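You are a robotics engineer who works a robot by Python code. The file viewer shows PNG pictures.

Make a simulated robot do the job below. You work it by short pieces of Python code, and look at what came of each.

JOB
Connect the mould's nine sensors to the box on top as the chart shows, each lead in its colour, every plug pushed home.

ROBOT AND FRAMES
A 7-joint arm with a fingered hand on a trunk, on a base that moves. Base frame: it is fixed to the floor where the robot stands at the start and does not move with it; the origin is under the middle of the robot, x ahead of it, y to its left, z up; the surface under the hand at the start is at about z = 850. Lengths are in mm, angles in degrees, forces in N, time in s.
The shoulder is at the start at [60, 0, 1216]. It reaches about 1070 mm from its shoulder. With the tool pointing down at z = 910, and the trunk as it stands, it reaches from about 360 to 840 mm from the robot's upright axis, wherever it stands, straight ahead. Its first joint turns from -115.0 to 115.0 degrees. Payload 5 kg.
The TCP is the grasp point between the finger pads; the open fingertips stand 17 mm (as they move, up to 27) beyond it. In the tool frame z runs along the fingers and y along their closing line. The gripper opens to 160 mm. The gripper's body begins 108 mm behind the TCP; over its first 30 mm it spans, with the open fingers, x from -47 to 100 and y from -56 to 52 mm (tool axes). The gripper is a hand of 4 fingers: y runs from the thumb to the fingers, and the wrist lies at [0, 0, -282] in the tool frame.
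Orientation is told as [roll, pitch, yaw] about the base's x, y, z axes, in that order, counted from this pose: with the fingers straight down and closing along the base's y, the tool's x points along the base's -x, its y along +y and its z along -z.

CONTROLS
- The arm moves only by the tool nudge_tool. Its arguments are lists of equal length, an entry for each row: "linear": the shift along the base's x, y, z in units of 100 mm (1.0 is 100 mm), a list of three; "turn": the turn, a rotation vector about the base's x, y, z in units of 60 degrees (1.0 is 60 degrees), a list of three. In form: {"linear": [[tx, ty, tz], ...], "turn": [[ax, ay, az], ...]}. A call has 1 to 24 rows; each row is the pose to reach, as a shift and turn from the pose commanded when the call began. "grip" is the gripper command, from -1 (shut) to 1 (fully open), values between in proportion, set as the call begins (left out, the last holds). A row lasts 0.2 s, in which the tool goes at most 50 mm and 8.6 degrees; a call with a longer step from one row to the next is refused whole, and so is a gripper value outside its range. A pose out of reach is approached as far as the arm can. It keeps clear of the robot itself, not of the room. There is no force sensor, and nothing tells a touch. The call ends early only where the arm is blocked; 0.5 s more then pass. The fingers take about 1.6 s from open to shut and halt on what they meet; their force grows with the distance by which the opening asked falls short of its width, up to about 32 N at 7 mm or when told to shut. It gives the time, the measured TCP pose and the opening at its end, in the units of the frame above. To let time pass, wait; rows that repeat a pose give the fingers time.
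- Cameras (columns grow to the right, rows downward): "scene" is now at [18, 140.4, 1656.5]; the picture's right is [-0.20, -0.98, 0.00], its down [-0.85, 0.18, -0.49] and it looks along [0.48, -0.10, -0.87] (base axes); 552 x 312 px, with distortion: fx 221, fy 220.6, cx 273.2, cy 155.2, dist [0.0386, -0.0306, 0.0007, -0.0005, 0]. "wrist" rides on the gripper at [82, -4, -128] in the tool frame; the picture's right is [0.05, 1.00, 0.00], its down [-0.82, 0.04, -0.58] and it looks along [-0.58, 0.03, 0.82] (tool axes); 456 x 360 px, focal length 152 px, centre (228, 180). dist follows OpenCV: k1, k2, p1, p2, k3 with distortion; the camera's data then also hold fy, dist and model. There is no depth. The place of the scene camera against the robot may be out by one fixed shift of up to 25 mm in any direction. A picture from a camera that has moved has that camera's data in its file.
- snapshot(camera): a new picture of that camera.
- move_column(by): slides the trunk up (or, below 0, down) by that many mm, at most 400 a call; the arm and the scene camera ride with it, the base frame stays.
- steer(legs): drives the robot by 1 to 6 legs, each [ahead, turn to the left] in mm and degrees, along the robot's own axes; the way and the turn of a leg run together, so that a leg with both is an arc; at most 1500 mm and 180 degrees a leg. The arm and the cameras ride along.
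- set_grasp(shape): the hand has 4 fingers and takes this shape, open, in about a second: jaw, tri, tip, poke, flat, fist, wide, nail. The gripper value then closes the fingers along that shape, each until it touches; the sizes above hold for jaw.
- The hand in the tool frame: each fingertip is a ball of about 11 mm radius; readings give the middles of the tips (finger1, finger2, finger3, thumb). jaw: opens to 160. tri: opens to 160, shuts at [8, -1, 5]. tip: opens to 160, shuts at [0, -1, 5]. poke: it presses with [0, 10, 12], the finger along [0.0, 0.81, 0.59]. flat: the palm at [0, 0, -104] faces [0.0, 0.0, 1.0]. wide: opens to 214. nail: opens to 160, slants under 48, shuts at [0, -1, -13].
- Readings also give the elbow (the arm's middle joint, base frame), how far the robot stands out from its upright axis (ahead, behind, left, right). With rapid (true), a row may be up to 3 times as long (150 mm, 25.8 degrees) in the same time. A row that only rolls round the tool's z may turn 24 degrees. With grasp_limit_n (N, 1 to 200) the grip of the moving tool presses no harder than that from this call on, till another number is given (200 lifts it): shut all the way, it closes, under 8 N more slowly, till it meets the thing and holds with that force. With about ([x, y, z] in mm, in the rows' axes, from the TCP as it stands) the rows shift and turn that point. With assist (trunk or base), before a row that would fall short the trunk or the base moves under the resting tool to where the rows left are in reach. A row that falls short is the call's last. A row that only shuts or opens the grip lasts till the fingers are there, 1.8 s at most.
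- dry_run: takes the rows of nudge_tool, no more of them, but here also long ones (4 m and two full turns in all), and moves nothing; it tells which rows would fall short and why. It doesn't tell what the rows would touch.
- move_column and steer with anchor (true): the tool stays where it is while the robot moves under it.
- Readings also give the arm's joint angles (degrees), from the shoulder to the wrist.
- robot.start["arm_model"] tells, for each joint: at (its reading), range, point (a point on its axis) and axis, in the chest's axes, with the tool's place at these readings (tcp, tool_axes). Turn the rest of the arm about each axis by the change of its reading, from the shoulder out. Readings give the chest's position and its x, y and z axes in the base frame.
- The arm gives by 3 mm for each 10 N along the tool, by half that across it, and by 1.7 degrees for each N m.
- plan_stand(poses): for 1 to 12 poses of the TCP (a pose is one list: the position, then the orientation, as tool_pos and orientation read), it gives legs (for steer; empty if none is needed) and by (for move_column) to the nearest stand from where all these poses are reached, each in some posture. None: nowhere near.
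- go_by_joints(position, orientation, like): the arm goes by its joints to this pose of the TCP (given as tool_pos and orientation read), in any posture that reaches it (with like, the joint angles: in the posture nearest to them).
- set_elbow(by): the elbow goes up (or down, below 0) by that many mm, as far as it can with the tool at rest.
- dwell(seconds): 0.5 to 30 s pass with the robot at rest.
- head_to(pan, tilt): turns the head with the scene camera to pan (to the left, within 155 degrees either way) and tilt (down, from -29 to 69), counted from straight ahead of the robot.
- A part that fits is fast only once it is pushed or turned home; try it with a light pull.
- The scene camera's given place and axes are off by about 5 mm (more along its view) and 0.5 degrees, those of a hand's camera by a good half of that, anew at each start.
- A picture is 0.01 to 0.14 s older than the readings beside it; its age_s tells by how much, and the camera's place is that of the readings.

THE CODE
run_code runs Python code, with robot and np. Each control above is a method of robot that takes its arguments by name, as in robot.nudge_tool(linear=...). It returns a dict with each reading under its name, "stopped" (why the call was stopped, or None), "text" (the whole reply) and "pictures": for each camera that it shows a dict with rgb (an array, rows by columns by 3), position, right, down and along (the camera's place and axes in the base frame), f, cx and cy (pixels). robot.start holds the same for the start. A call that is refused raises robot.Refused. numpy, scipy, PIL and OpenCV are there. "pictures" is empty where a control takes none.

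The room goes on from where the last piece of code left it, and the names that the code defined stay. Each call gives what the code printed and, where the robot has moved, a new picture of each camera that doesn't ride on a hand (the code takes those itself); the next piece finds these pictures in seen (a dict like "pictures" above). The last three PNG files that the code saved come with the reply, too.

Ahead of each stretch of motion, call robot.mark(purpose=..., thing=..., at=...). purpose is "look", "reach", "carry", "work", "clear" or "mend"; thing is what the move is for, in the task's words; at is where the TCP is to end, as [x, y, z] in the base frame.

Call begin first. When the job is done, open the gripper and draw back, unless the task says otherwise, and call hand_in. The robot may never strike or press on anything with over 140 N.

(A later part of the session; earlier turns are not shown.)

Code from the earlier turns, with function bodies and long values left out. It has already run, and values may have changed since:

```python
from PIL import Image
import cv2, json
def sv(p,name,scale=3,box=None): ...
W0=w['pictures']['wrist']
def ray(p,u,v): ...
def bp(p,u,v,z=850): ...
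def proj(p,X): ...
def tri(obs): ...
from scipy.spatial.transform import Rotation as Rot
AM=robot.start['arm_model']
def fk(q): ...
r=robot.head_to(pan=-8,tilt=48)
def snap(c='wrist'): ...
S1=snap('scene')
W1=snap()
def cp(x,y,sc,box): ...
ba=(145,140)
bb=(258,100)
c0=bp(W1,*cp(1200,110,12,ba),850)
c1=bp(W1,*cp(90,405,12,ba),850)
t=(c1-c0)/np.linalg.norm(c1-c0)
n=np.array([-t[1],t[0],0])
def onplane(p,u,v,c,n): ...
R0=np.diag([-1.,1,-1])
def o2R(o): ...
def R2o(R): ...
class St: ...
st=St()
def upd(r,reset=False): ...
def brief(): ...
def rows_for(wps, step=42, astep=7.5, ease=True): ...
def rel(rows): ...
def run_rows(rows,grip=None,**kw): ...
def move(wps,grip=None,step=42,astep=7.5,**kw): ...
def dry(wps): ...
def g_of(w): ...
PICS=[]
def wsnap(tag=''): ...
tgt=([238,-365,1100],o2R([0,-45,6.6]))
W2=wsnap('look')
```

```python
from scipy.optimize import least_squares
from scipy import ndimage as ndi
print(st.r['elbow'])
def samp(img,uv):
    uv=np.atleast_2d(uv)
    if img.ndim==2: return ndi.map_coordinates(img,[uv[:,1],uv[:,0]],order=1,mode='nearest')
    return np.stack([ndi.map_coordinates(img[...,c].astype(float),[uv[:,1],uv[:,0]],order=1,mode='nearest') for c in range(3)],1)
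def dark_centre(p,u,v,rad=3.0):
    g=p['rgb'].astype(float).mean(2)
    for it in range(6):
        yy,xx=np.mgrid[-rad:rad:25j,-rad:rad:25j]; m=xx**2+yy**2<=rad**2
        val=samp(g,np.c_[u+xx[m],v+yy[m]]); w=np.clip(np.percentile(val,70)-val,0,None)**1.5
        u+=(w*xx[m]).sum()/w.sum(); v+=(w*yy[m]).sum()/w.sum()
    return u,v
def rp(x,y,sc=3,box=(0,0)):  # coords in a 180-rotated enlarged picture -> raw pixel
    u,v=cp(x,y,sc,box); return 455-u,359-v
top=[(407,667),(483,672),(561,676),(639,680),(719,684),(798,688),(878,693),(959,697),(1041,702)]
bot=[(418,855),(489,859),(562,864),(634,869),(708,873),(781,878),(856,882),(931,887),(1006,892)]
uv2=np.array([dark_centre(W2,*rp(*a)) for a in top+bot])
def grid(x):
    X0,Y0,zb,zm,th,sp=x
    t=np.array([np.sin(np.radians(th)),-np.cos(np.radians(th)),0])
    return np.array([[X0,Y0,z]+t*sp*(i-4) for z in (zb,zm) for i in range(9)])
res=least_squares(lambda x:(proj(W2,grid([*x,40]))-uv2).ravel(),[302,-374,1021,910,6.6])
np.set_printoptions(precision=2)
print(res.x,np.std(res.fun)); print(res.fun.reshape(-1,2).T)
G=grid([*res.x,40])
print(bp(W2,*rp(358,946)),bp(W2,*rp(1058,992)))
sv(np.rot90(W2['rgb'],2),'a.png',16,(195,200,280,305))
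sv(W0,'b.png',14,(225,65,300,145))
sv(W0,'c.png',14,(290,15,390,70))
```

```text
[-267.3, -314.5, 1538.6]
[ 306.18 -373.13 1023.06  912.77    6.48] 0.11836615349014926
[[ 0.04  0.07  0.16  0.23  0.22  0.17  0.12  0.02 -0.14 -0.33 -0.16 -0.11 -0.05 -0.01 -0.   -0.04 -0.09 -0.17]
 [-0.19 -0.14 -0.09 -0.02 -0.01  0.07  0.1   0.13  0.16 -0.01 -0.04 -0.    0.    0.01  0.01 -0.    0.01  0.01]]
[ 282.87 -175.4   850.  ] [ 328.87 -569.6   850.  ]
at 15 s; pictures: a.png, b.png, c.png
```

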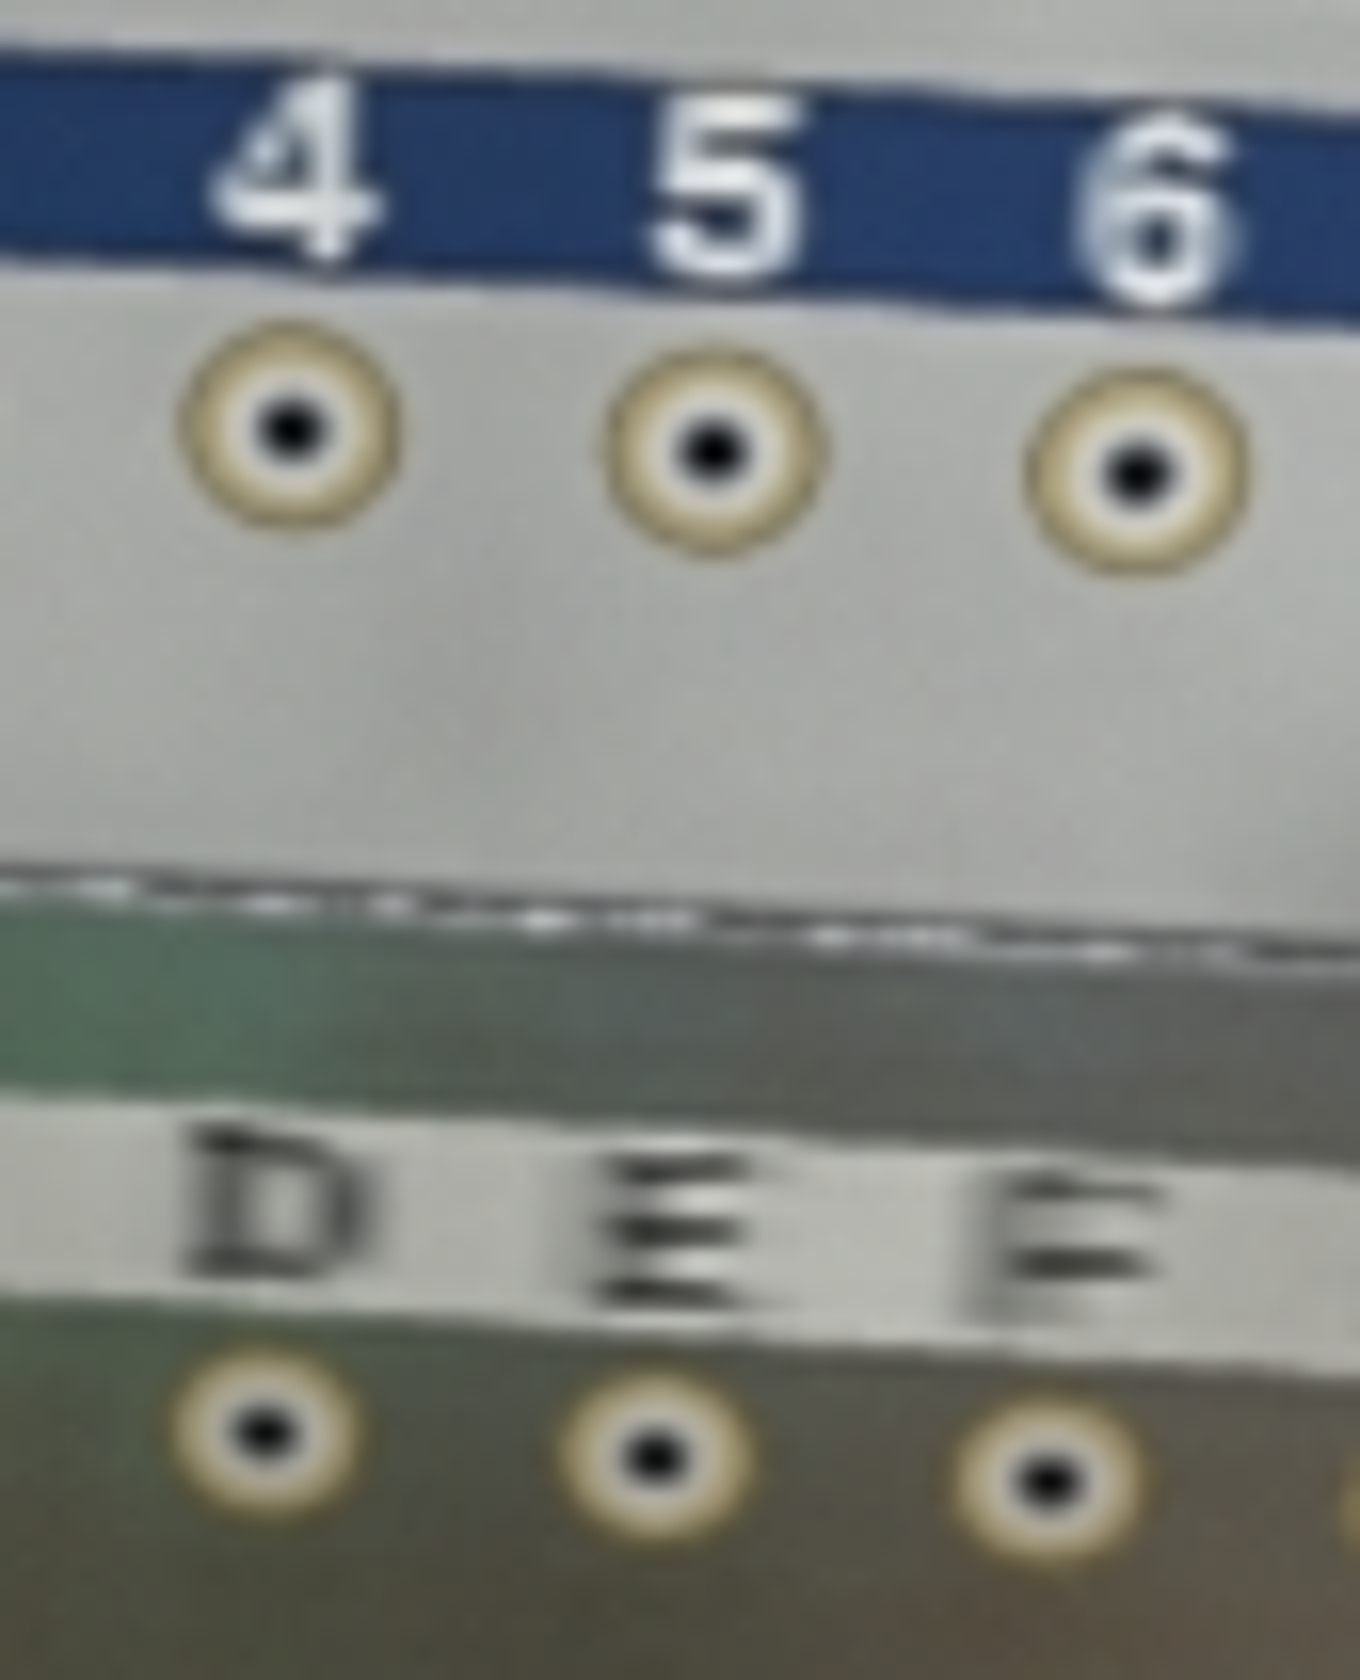

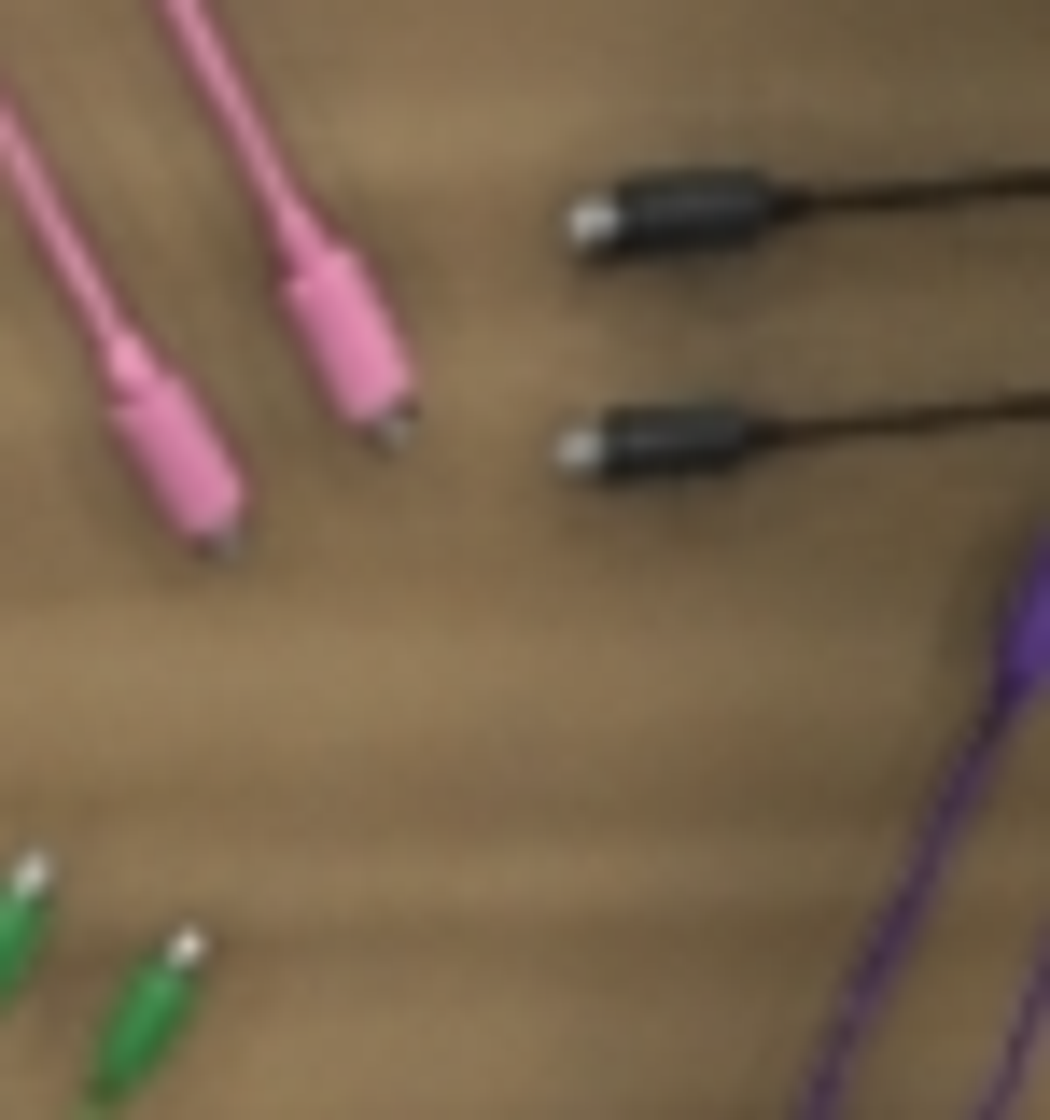

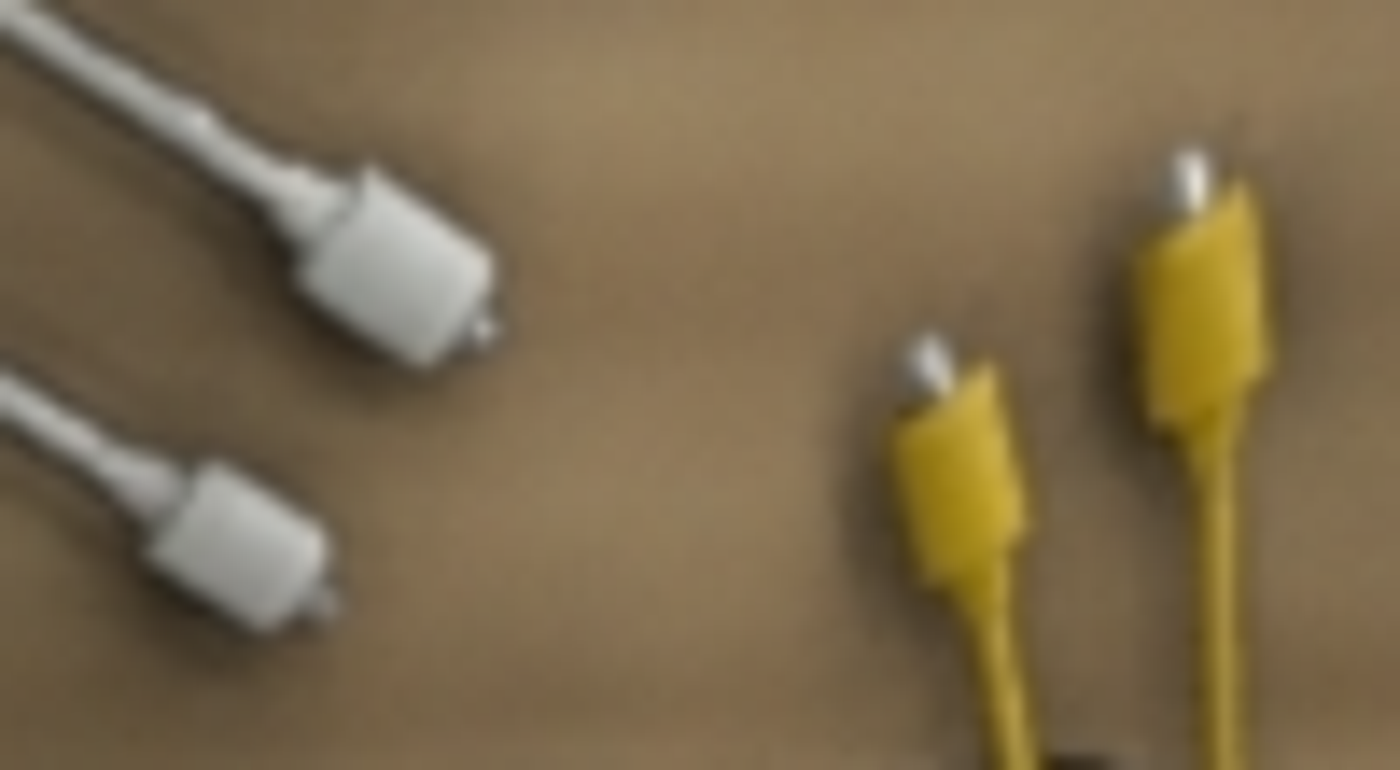

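```python
b=(225,65)
for nm,pts in {'black':[(568,222),(618,218),(775,208),(815,205)],'pinkL':[(402,448),(378,412),(320,268),(292,205)],'pinkR':[(232,555),(215,520),(148,395),(118,335)],'blackw':[(695,172),(698,250)]}.items():
    X=np.array([bp(W0,*cp(*a,14,b),858) for a in pts]); print(nm,X.tolist(),np.linalg.norm(np.diff(X,axis=0),axis=1))
b=(290,15)
for nm,pts in {'white':[(503,338),(465,318),(335,228),(285,195)],'whitew':[(432,205),(362,322)],'yel':[(1188,148),(1195,222),(1212,398),(1215,460)],'yelw':[(1140,335),(1265,280)]}.items():
    X=np.array([bp(W0,*cp(*a,14,b),858) for a in pts]); print(nm,X.round(1).tolist(),np.linalg.norm(np.diff(X,axis=0),axis=1))
pk=[(868,537),(845,512),(815,483),(795,460),(765,435),(748,412),(748,393),(765,382),(785,397),(810,425),(840,455),(865,488),(895,515)]
X=np.array([bp(W1,*cp(*a,3,(0,0)),852) for a in pk]);print(X.round(0).tolist(),np.linalg.norm(np.diff(X,axis=0),axis=1).sum())
LIM=np.array(AM['range'])
def chest_T(x,y,h,z):
    return np.array([x,y,z]),Rot.from_euler('z',h,degrees=True).as_matrix()
def ik(p,R,stand,q0,w=0.02):
    c,Rc=chest_T(*stand); pl=Rc.T@(np.array(p)-c); Rl=Rc.T@R
    def f(q):
        t,Rr,_=fk(q); return np.r_[t-pl,200*Rot.from_matrix(Rr@Rl.T).as_rotvec(),w*(q-q0)]
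    s=least_squares(f,np.clip(q0,LIM[:,0]+1,LIM[:,1]-1),bounds=(LIM[:,0],LIM[:,1]))
    return s.x,np.linalg.norm(s.fun[:6]),c+Rc@fk(s.x)[2][3]
q=np.array(st.r['joint angles'])
for z in (1217,1000):
  for nm,p,o in [('pink',[430,35,862],[0,-45,33]),('A',[266,-216,913],[0,-45,6.5]),('J',[303,-534,913],[0,-45,6.5]),('1',[266,-216,1023],[0,-45,6.5]),('9',[303,-534,1023],[0,-45,6.5]),('white',[310,184,862],[0,-45,70]),('black',[450,80,862],[0,-45,-85])]:
    a,e,el=ik(p,o2R(o),(-331,-85,-12.5,z),np.array([20,20,0,100,0,30,-90.]))
    print(z,nm,a.round(0),round(e,1),el.round(0))
```

```text
black [[408.09853575211895, 75.05901837948176, 858.0], [406.94454680756576, 84.75910103751966, 858.0], [403.7495801979416, 115.204661062219, 858.0], [402.86478215497254, 122.91976123364435, 858.0]] [ 9.77 30.61  7.77]
pinkL [[448.82619724529854, 48.164269018845054, 858.0], [442.5744341491037, 42.27077129976481, 858.0], [418.21401515645186, 27.224412080656208, 858.0], [408.0810197026428, 20.43504457896085, 858.0]] [ 8.59 28.63 12.2 ]
pinkR [[470.68009582317404, 14.933369760661122, 858.0], [464.1875504083366, 10.671929845829538, 858.0], [441.94137702994635, -5.260023055537566, 858.0], [431.7008142692429, -12.141819788398612, 858.0]] [ 7.77 27.36 12.34]
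blackw [[398.75335814886336, 98.19763213636088, 858.0], [411.3984448861921, 101.68368141892446, 858.0]] [13.12]
white [[316.3, 205.5, 858.0], [314.1, 197.8, 858.0], [304.2, 171.1, 858.0], [300.6, 161.2, 858.0]] [ 7.95 28.49 10.56]
whitew [[300.6, 186.5, 858.0], [315.5, 180.2, 858.0]] [16.2]
yel [[287.4, 310.1, 858.0], [296.1, 316.7, 858.0], [317.6, 333.3, 858.0], [325.6, 338.9, 858.0]] [10.87 27.2   9.76]
yelw [[310.3, 315.8, 858.0], [302.4, 333.1, 858.0]] [19.01]
[[438.0, -12.0, 852.0], [392.0, -44.0, 852.0], [343.0, -83.0, 852.0], [307.0, -107.0, 852.0], [269.0, -140.0, 852.0], [238.0, -158.0, 852.0], [217.0, -156.0, 852.0], [208.0, -136.0, 852.0], [228.0, -115.0, 852.0], [266.0, -88.0, 852.0], [310.0, -53.0, 852.0], [360.0, -21.0, 852.0], [408.0, 20.0, 852.0]] 545.146818909225
1217 pink [   7.   60.   28.  101.  -24.  -16. -102.] 0.0 [  66. -199. 1380.]
1217 A [ 27.  40.  18. 133. -16. -37. -90.] 0.0 [ -51. -267. 1488.]
1217 J [ 32.  54.  -8.  91. -81. -48. -25.] 0.0 [ -36. -339. 1410.]
1217 1 [ 39.  24.  32. 136. -30. -21. -80.] 0.0 [-141. -232. 1558.]
1217 9 [  74.   57.   53.   93.  -11.   25. -157.] 0.0 [-219. -431. 1410.]
1217 white [  17.   73.   51.  103.  -35.    8. -142.] 0.0 [  70. -258. 1310.]
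1217 black [-44.  96. -37.  12. -37. 107.  -9.] 17.7 [  64.   83. 1144.]
1000 pink [  19.   39.   45.  105.  -15.    8. -116.] 0.0 [ -32. -215. 1283.]
1000 A [  81.   22.   78.  133.  -14.    2. -107.] 0.0 [-242. -250. 1357.]
1000 J [  72.   44.   50.   91.    1.   36. -165.] 0.0 [-214. -379. 1263.]
1000 1 [   8.   -4.   -2.  125.   41.   31. -165.] 0.0 [-264. -103. 1389.]
1000 9 [  64.   32.   37.   84.   11.   52. -172.] 0.0 [-194. -315. 1313.]
1000 white [  24.   49.   64.  107.  -17.   25. -150.] 0.0 [  -8. -253. 1239.]
1000 black [-45.  81. -43.  12. -46. 127. -31.] 10.6 [  69.   86. 1032.]
at 15 s; pictures: none, as the robot has not moved
```

```python
def wrap(a): return (a+180)%360-180
def ik_sw(p,R,stand,sw):
    # analytic IK, swivel sw (deg; + = elbow to the right of the shoulder-wrist line), q6>0 branch
    c,Rc=chest_T(*stand); pl=Rc.T@(np.array(p,float)-c); Rl=Rc.T@R
    w=pl-281.8*Rl[:,2]; s=np.array([60,0,0.]); d=w-s; L=np.linalg.norm(d)
    a,b=np.hypot(39.5,386.9),np.hypot(39.6,393.2)
    if L>a+b-2 or L<200: return None
    e=d/L; up=np.array([0,0,1.])-e*e[2]; up/=np.linalg.norm(up); rt=np.cross(e,up)
    v=up*np.cos(np.radians(sw))+rt*np.sin(np.radians(sw))
    x=(a*a-b*b+L*L)/(2*L); h=np.sqrt(a*a-x*x); el=s+e*x+v*h
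    n=np.cross(v,e); # elbow axis
    ua=Rot.from_rotvec(-n*np.arctan2(39.5,386.9)).apply((el-s)/a)
    fa=Rot.from_rotvec(-n*np.arctan2(39.6,393.2)*-1).apply((w-el)/b)
    q1=-np.degrees(np.arctan2(ua[1],ua[0])); q2=np.degrees(np.arccos(ua[2]))
    R2=Rot.from_euler('ZY',[-q1,q2],degrees=True).as_matrix()
    nl=R2.T@n; q3=np.degrees(np.arctan2(-nl[0],nl[1])); q4=np.degrees(np.arccos(np.clip(ua@fa,-1,1)))
    R4=R2@Rot.from_euler('ZY',[q3,q4],degrees=True).as_matrix()
    M=R4.T@Rl@np.array([[0,-1,0],[1,0,0],[0,0,1.]]).T
    q5,q6,q7=Rot.from_matrix(M).as_euler('ZYZ',degrees=True)
    return np.array([q1,q2,q3,q4,q5,q6,q7]),c+Rc@el
qq,el=ik_sw(st.p,st.R,(-330.7,-85.4,-12.5,1217),35);print(qq,el,fk(qq)[0],fk(q)[0])
for stand in [(-331,-85,-12.5,1000),(-331,-85,-12.5,930),(-340,-260,40,1000)]:
  print(stand)
  for nm,p,o in [('pink',[430,35,862],[0,-45,33]),('A',[266,-216,913],[0,-45,6.5]),('J',[303,-534,913],[0,-45,6.5]),('1',[266,-216,1023],[0,-45,6.5]),('9',[303,-534,1023],[0,-45,6.5]),('white',[310,184,862],[0,-45,70])]:
    s=''
    for sw in (0,25,50,75):
        a=ik_sw(p,o2R(o),stand,sw)
        s+=' | '+(' '.join('%4d'%v for v in a[0][[0,4,5,6]]) if a else 'x')
    print('%6s'%nm,s)
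```

```text
[  89.3    36.55   70.98  124.64   -2.88    9.82 -139.01] [-284.82 -341.68 1520.15] [ 620.56 -150.12 -112.24] [ 615.63 -148.36 -114.35]
(-331, -85, -12.5, 1000)
  pink  |  -15   79   21  168 |   17   -1    6 -125 |   33  -80   21  -60 |   38  -96   41  -59
     A  |    9   89   20  159 |   81  -59    3  -61 |   84  -91   25  -39 |   81  -99   48  -43
     J  |   38   58   44  173 |   66   23   32 -165 |   80  -22   32 -132 |   84  -57   43 -110
     1  | -170   49   26 -157 |  104  -14   19 -102 |   92  -61   33  -62 |   82  -81   54  -52
     9  |   38   48   52 -172 |   68   17   43 -153 |   81  -19   43 -129 |   83  -50   53 -111
 white  |  -22   69   40  155 |   11   34   24  178 |   27  -27   23 -130 |   31  -65   37 -103
(-331, -85, -12.5, 930)
  pink  |  -15   60   24 -170 |   22   -6   14 -117 |   36  -65   26  -71 |   38  -87   45  -64
     A  | -170   60   23 -170 |   97  -18   13  -99 |   90  -71   30  -55 |   82  -87   52  -49
     J  |   38   51   49 -177 |   68   18   39 -157 |   81  -20   39 -130 |   84  -52   49 -110
     1  | -170   36   34 -143 |  113  -10   29 -103 |   95  -50   40  -71 |   82  -72   59  -58
     9  |   38   43   58 -164 |   68   14   51 -147 |   80  -17   51 -128 |   81  -46   59 -112
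 white  |  -22   60   44  167 |   16   26   30 -168 |   30  -23   29 -129 |   32  -59   43 -104
(-340, -260, 40, 1000)
  pink  |   25   69   13 -171 |   53  -53    9  -65 |   68  -88   26  -45 |   73 -103   45  -49
     A  |   42  117    7  145 |  116 -105   16   -2 |  117 -104   38  -14 |  114 -108   60  -23
     J  |   80   66   34  171 |  118   22   19 -157 |  132  -43   23 -103 |  135  -75   40  -84
     1  | -137   24   16 -119 |  139  -52   22  -51 |  126  -78   42  -35 |  116  -92   64  -32
     9  |   80   50   41 -168 |  125   12   31 -141 |  135  -33   35 -107 |  135  -63   49  -89
 white  |   17   67   34  168 |   46   26   20 -164 |   60  -38   22 -113 |   66  -72   38  -93
at 15 s; pictures: none, as the robot has not moved
```

```python
def Rplug(yaw,beta=45,roll=4.5,pitch=0):
    # hand orientation for a plug heading yaw, nose pitched up by pitch; roll>0 lifts the finger side
    return (Rot.from_euler('z',yaw,degrees=True)*Rot.from_euler('y',-pitch,degrees=True)*Rot.from_euler('x',roll,degrees=True)*Rot.from_euler('y',-beta,degrees=True)).as_matrix()@R0
Rg=Rplug(33); d=np.array([np.cos(np.radians(33)),np.sin(np.radians(33)),0])
P=np.array([425,31.5,862.5]); pre=P-35*d+[0,0,95]
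wps=[([240,-250,1170],Rplug(12)),(pre+[0,0,250],Rg)]
print(dry(wps))
robot.mark(purpose='reach',thing='pink lead, first plug',at=list(P))
move(wps,grip=g_of(27)); brief()
W3=wsnap('over pink')
upd(robot.move_column(by=-250),True); brief(); print(st.r['fingertips'],st.r['elbow'],st.r['chest position'])
W4=wsnap('pre pink')
def show(p,name,sc=3,box=None): sv(np.rot90(p['rgb'],2),name,sc,box)
show(W3,'a.png',2); show(W4,'w.png',3)
```

```text
every row is in reach
fingertips at the last pose, as now bent (base frame): [[302.0, 100.0, 1207.0], [351.0, 89.0, 1211.0], [339.0, 120.0, 1249.0], [449.0, -64.0, 1198.0]]
t 17.5 pos [395.2, 12.9, 1208.9] ori [6.6, -44.5, 28.2] w 24.9 cmd-meas [ 0.45 -0.46 -1.4 ] q [34.2, 27.0, 57.5, 103.5, 0.7, 27.3, -133.9] stop None
t 21.1 pos [393.8, 10.5, 959.9] ori [6.5, -44.7, 28.3] w 26.1 cmd-meas [0. 0. 0.] q [34.6, 26.9, 57.8, 103.9, 1.0, 26.9, -134.0] stop None
[[29.7, 123.6, -12.8], [0.2, 22.2, 7.3], [-30.0, 125.2, -14.8], [0.3, -26.3, 4.4]] [-117.3, -217.9, 1302.3] [-330.7, -85.1, 966.5]
at 21 s; pictures: scene, a.png, w.png
```

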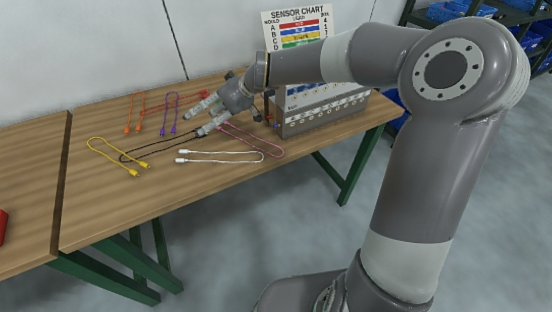

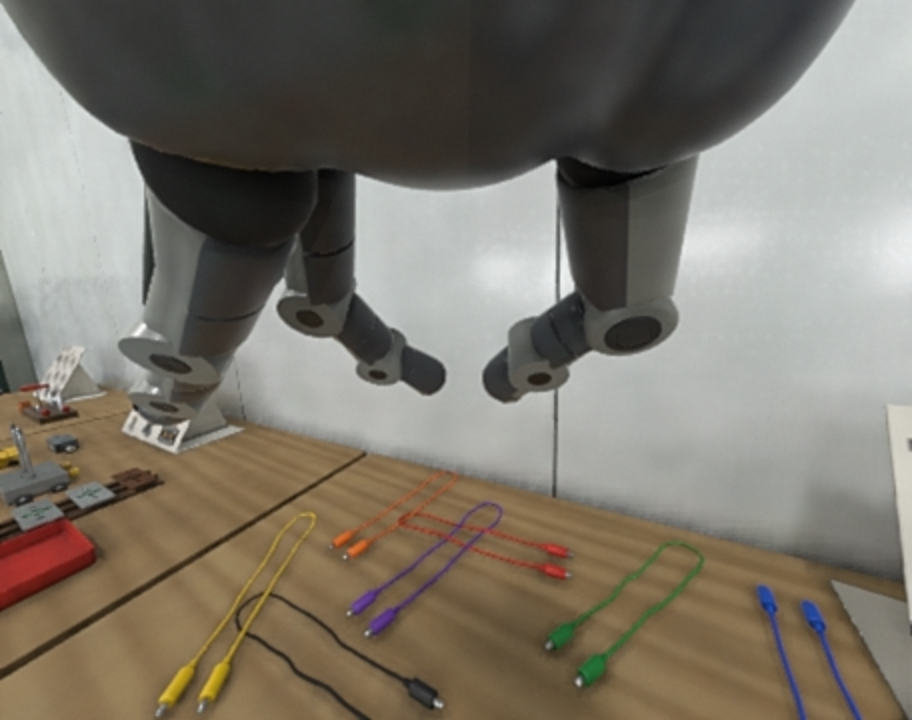

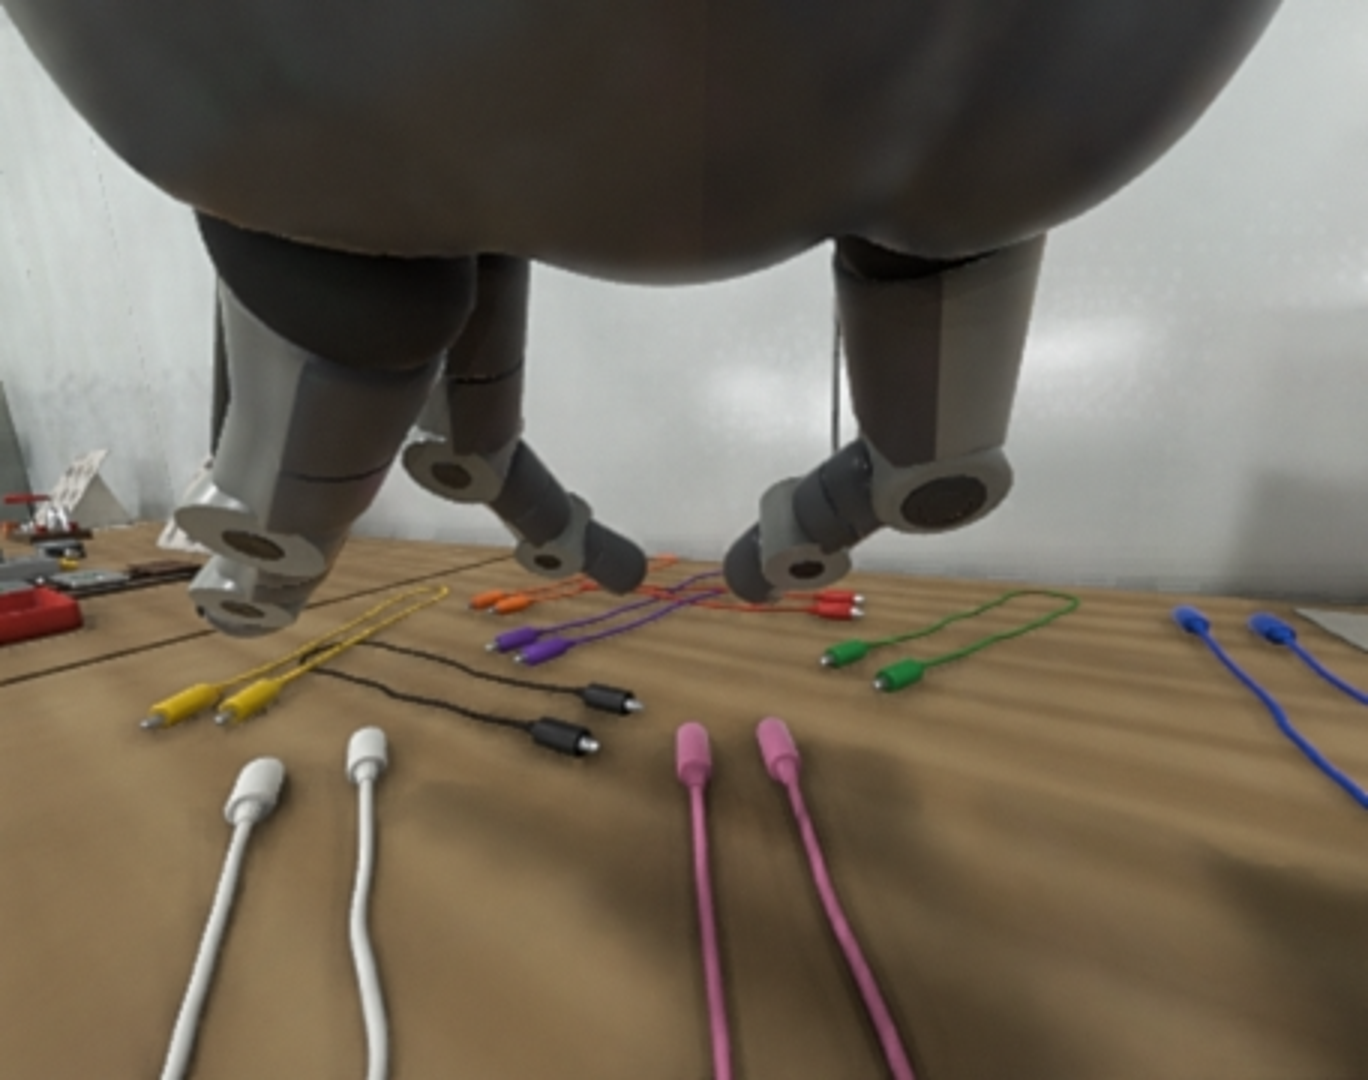

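```python
def intool(p):
    q=dict(p); R=p['tR']; q['position']=R.T@(np.array(p['position'])-p['tp'])
    for k in('right','down','along'): q[k]=R.T@np.array(p[k])
    return q
np.set_printoptions(precision=3)
for p in PICS:
    T=intool(p); print(T['position'],T['right'],T['down'],T['along'])
np.set_printoptions(precision=1)
T=intool(W4)
for nm,a in {'f2 DIP':(546,561),'f2 PIP':(450,475),'th DIP':(805,569),'th PIP':(945,502),'f2 disc edge':(578,570),'f2 disc e2':(515,552),'th e':(762,563),'th e2':(851,565),'thP e':(875,505),'thP e2':(1012,480)}.items():
    print(nm,[onplane(T,*rp(*a),np.array([x,0,0.]),np.array([1.,0,0])) for x in (10,13)])
print('f1',[onplane(T,*rp(*a),np.array([42,0,0.]),np.array([1.,0,0])) for a in [(243,609),(250,545)]])
box=(125,135,345,225);sc=6
im=np.array(Image.fromarray(np.rot90(W4['rgb'],2)).crop(box).resize((220*sc,90*sc),Image.BICUBIC))
def toim(uv,sc,box): 
    uv=np.atleast_2d(uv); return np.c_[(455-uv[:,0]-box[0]+.5)*sc-.5,(359-uv[:,1]-box[1]+.5)*sc-.5]
for t in st.r['fingertips']:
    c=toim(proj(T,t),sc,box)[0]; dep=(np.array(t)-T['position'])@T['along']
    cv2.circle(im,(int(c[0]),int(c[1])),int(11*152.3/dep*sc),(255,0,0),1)
Image.fromarray(im).save('a.png')
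sv(seen['scene'],'b.png',10,(175,70,285,150))
```

```text
[  81.814   -2.891 -128.85 ] [0.049 0.999 0.003] [-0.816  0.042 -0.577] [-0.577  0.026  0.817]
[  81.568   -4.794 -129.657] [ 0.053  0.999 -0.001] [-0.816  0.042 -0.576] [-0.575  0.031  0.817]
[  81.153   -1.874 -127.343] [ 0.051  0.999 -0.002] [-0.817  0.04  -0.576] [-0.575  0.031  0.817]
f2 DIP [array([ 10. ,  42.8, -11.3]), array([ 13. ,  40.9, -16.2])]
f2 PIP [array([ 10. ,  56.5, -48.1]), array([ 13. ,  54.1, -51.4])]
th DIP [array([ 10., -34., -13.]), array([ 13. , -32.7, -17.8])]
th PIP [array([ 10. , -59.5, -45. ]), array([ 13. , -57. , -48.5])]
f2 disc edge [array([10. , 34. , -6.8]), array([ 13. ,  32.5, -11.9])]
f2 disc e2 [array([ 10. ,  50.9, -15.6]), array([ 13. ,  48.7, -20.3])]
th e [array([ 10. , -21.2, -15.3]), array([ 13. , -20.4, -20. ])]
th e2 [array([ 10. , -46.4, -16.2]), array([ 13. , -44.5, -20.9])]
thP e [array([ 10., -44., -43.]), array([ 13. , -42.2, -46.6])]
thP e2 [array([ 10. , -70.1, -53.2]), array([ 13. , -67.2, -56.3])]
f1 [array([ 42. ,  94.6, -38.6]), array([ 42. ,  72.3, -64.6])]
at 21 s; pictures: a.png, b.png
```

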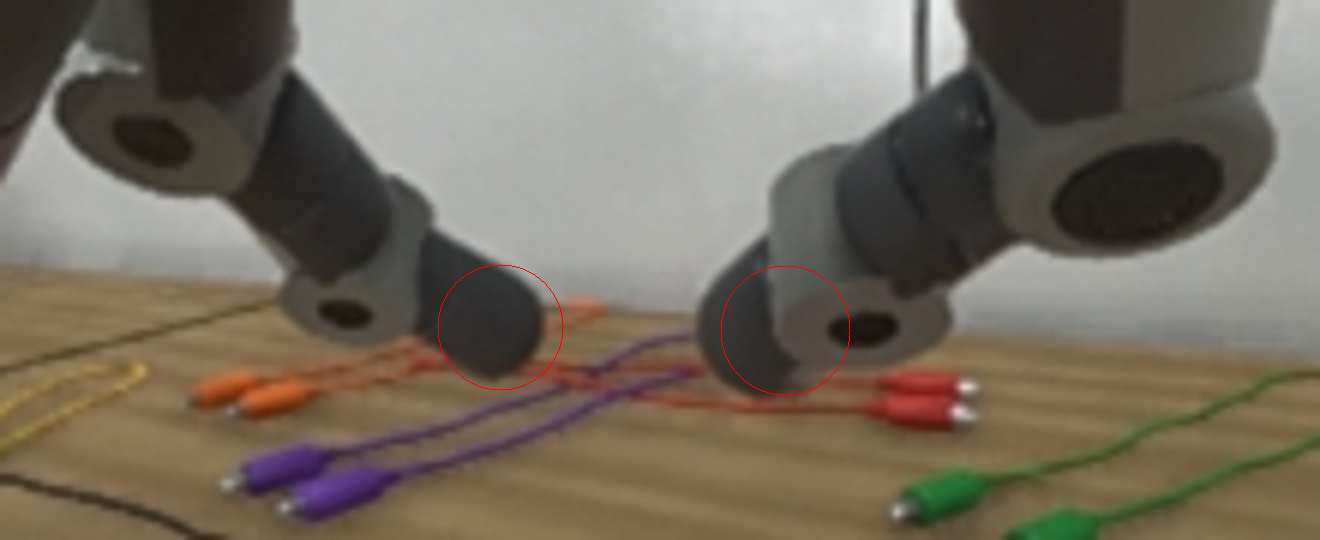

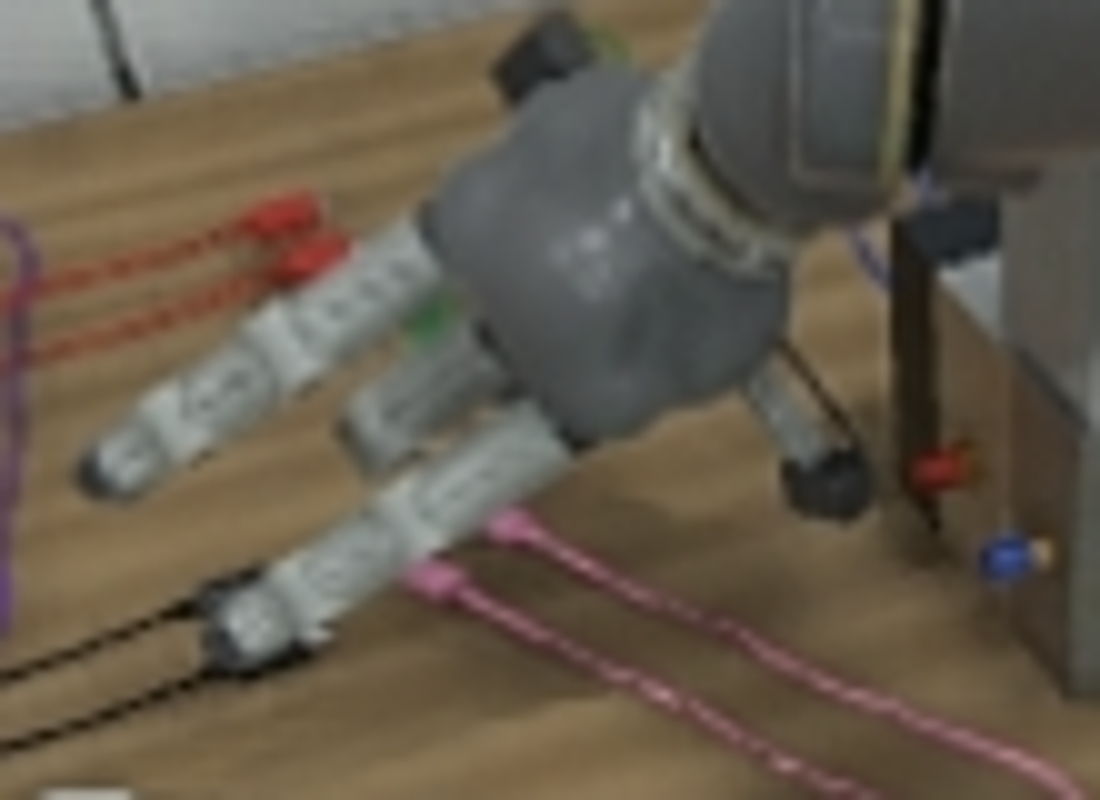

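```python
show(W4,'a.png',18,(215,230,280,280)); show(W4,'b.png',18,(165,215,225,262)); show(W4,'c.png',18,(262,200,322,240))
for i in range(3):
    s=robot.snapshot(camera='wrist'); print(s['pictures']['wrist']['position'],s['taken'],s['text'])
print(W4['position'],W4['tp'])
```

```text
[272.5 -73.3 992.6]  taken
[272.5 -73.3 992.6]  taken
[272.5 -73.3 992.6]  taken
[272.5 -73.3 992.6] [393.8  10.5 959.9]
at 21 s; pictures: a.png, b.png, c.png
```

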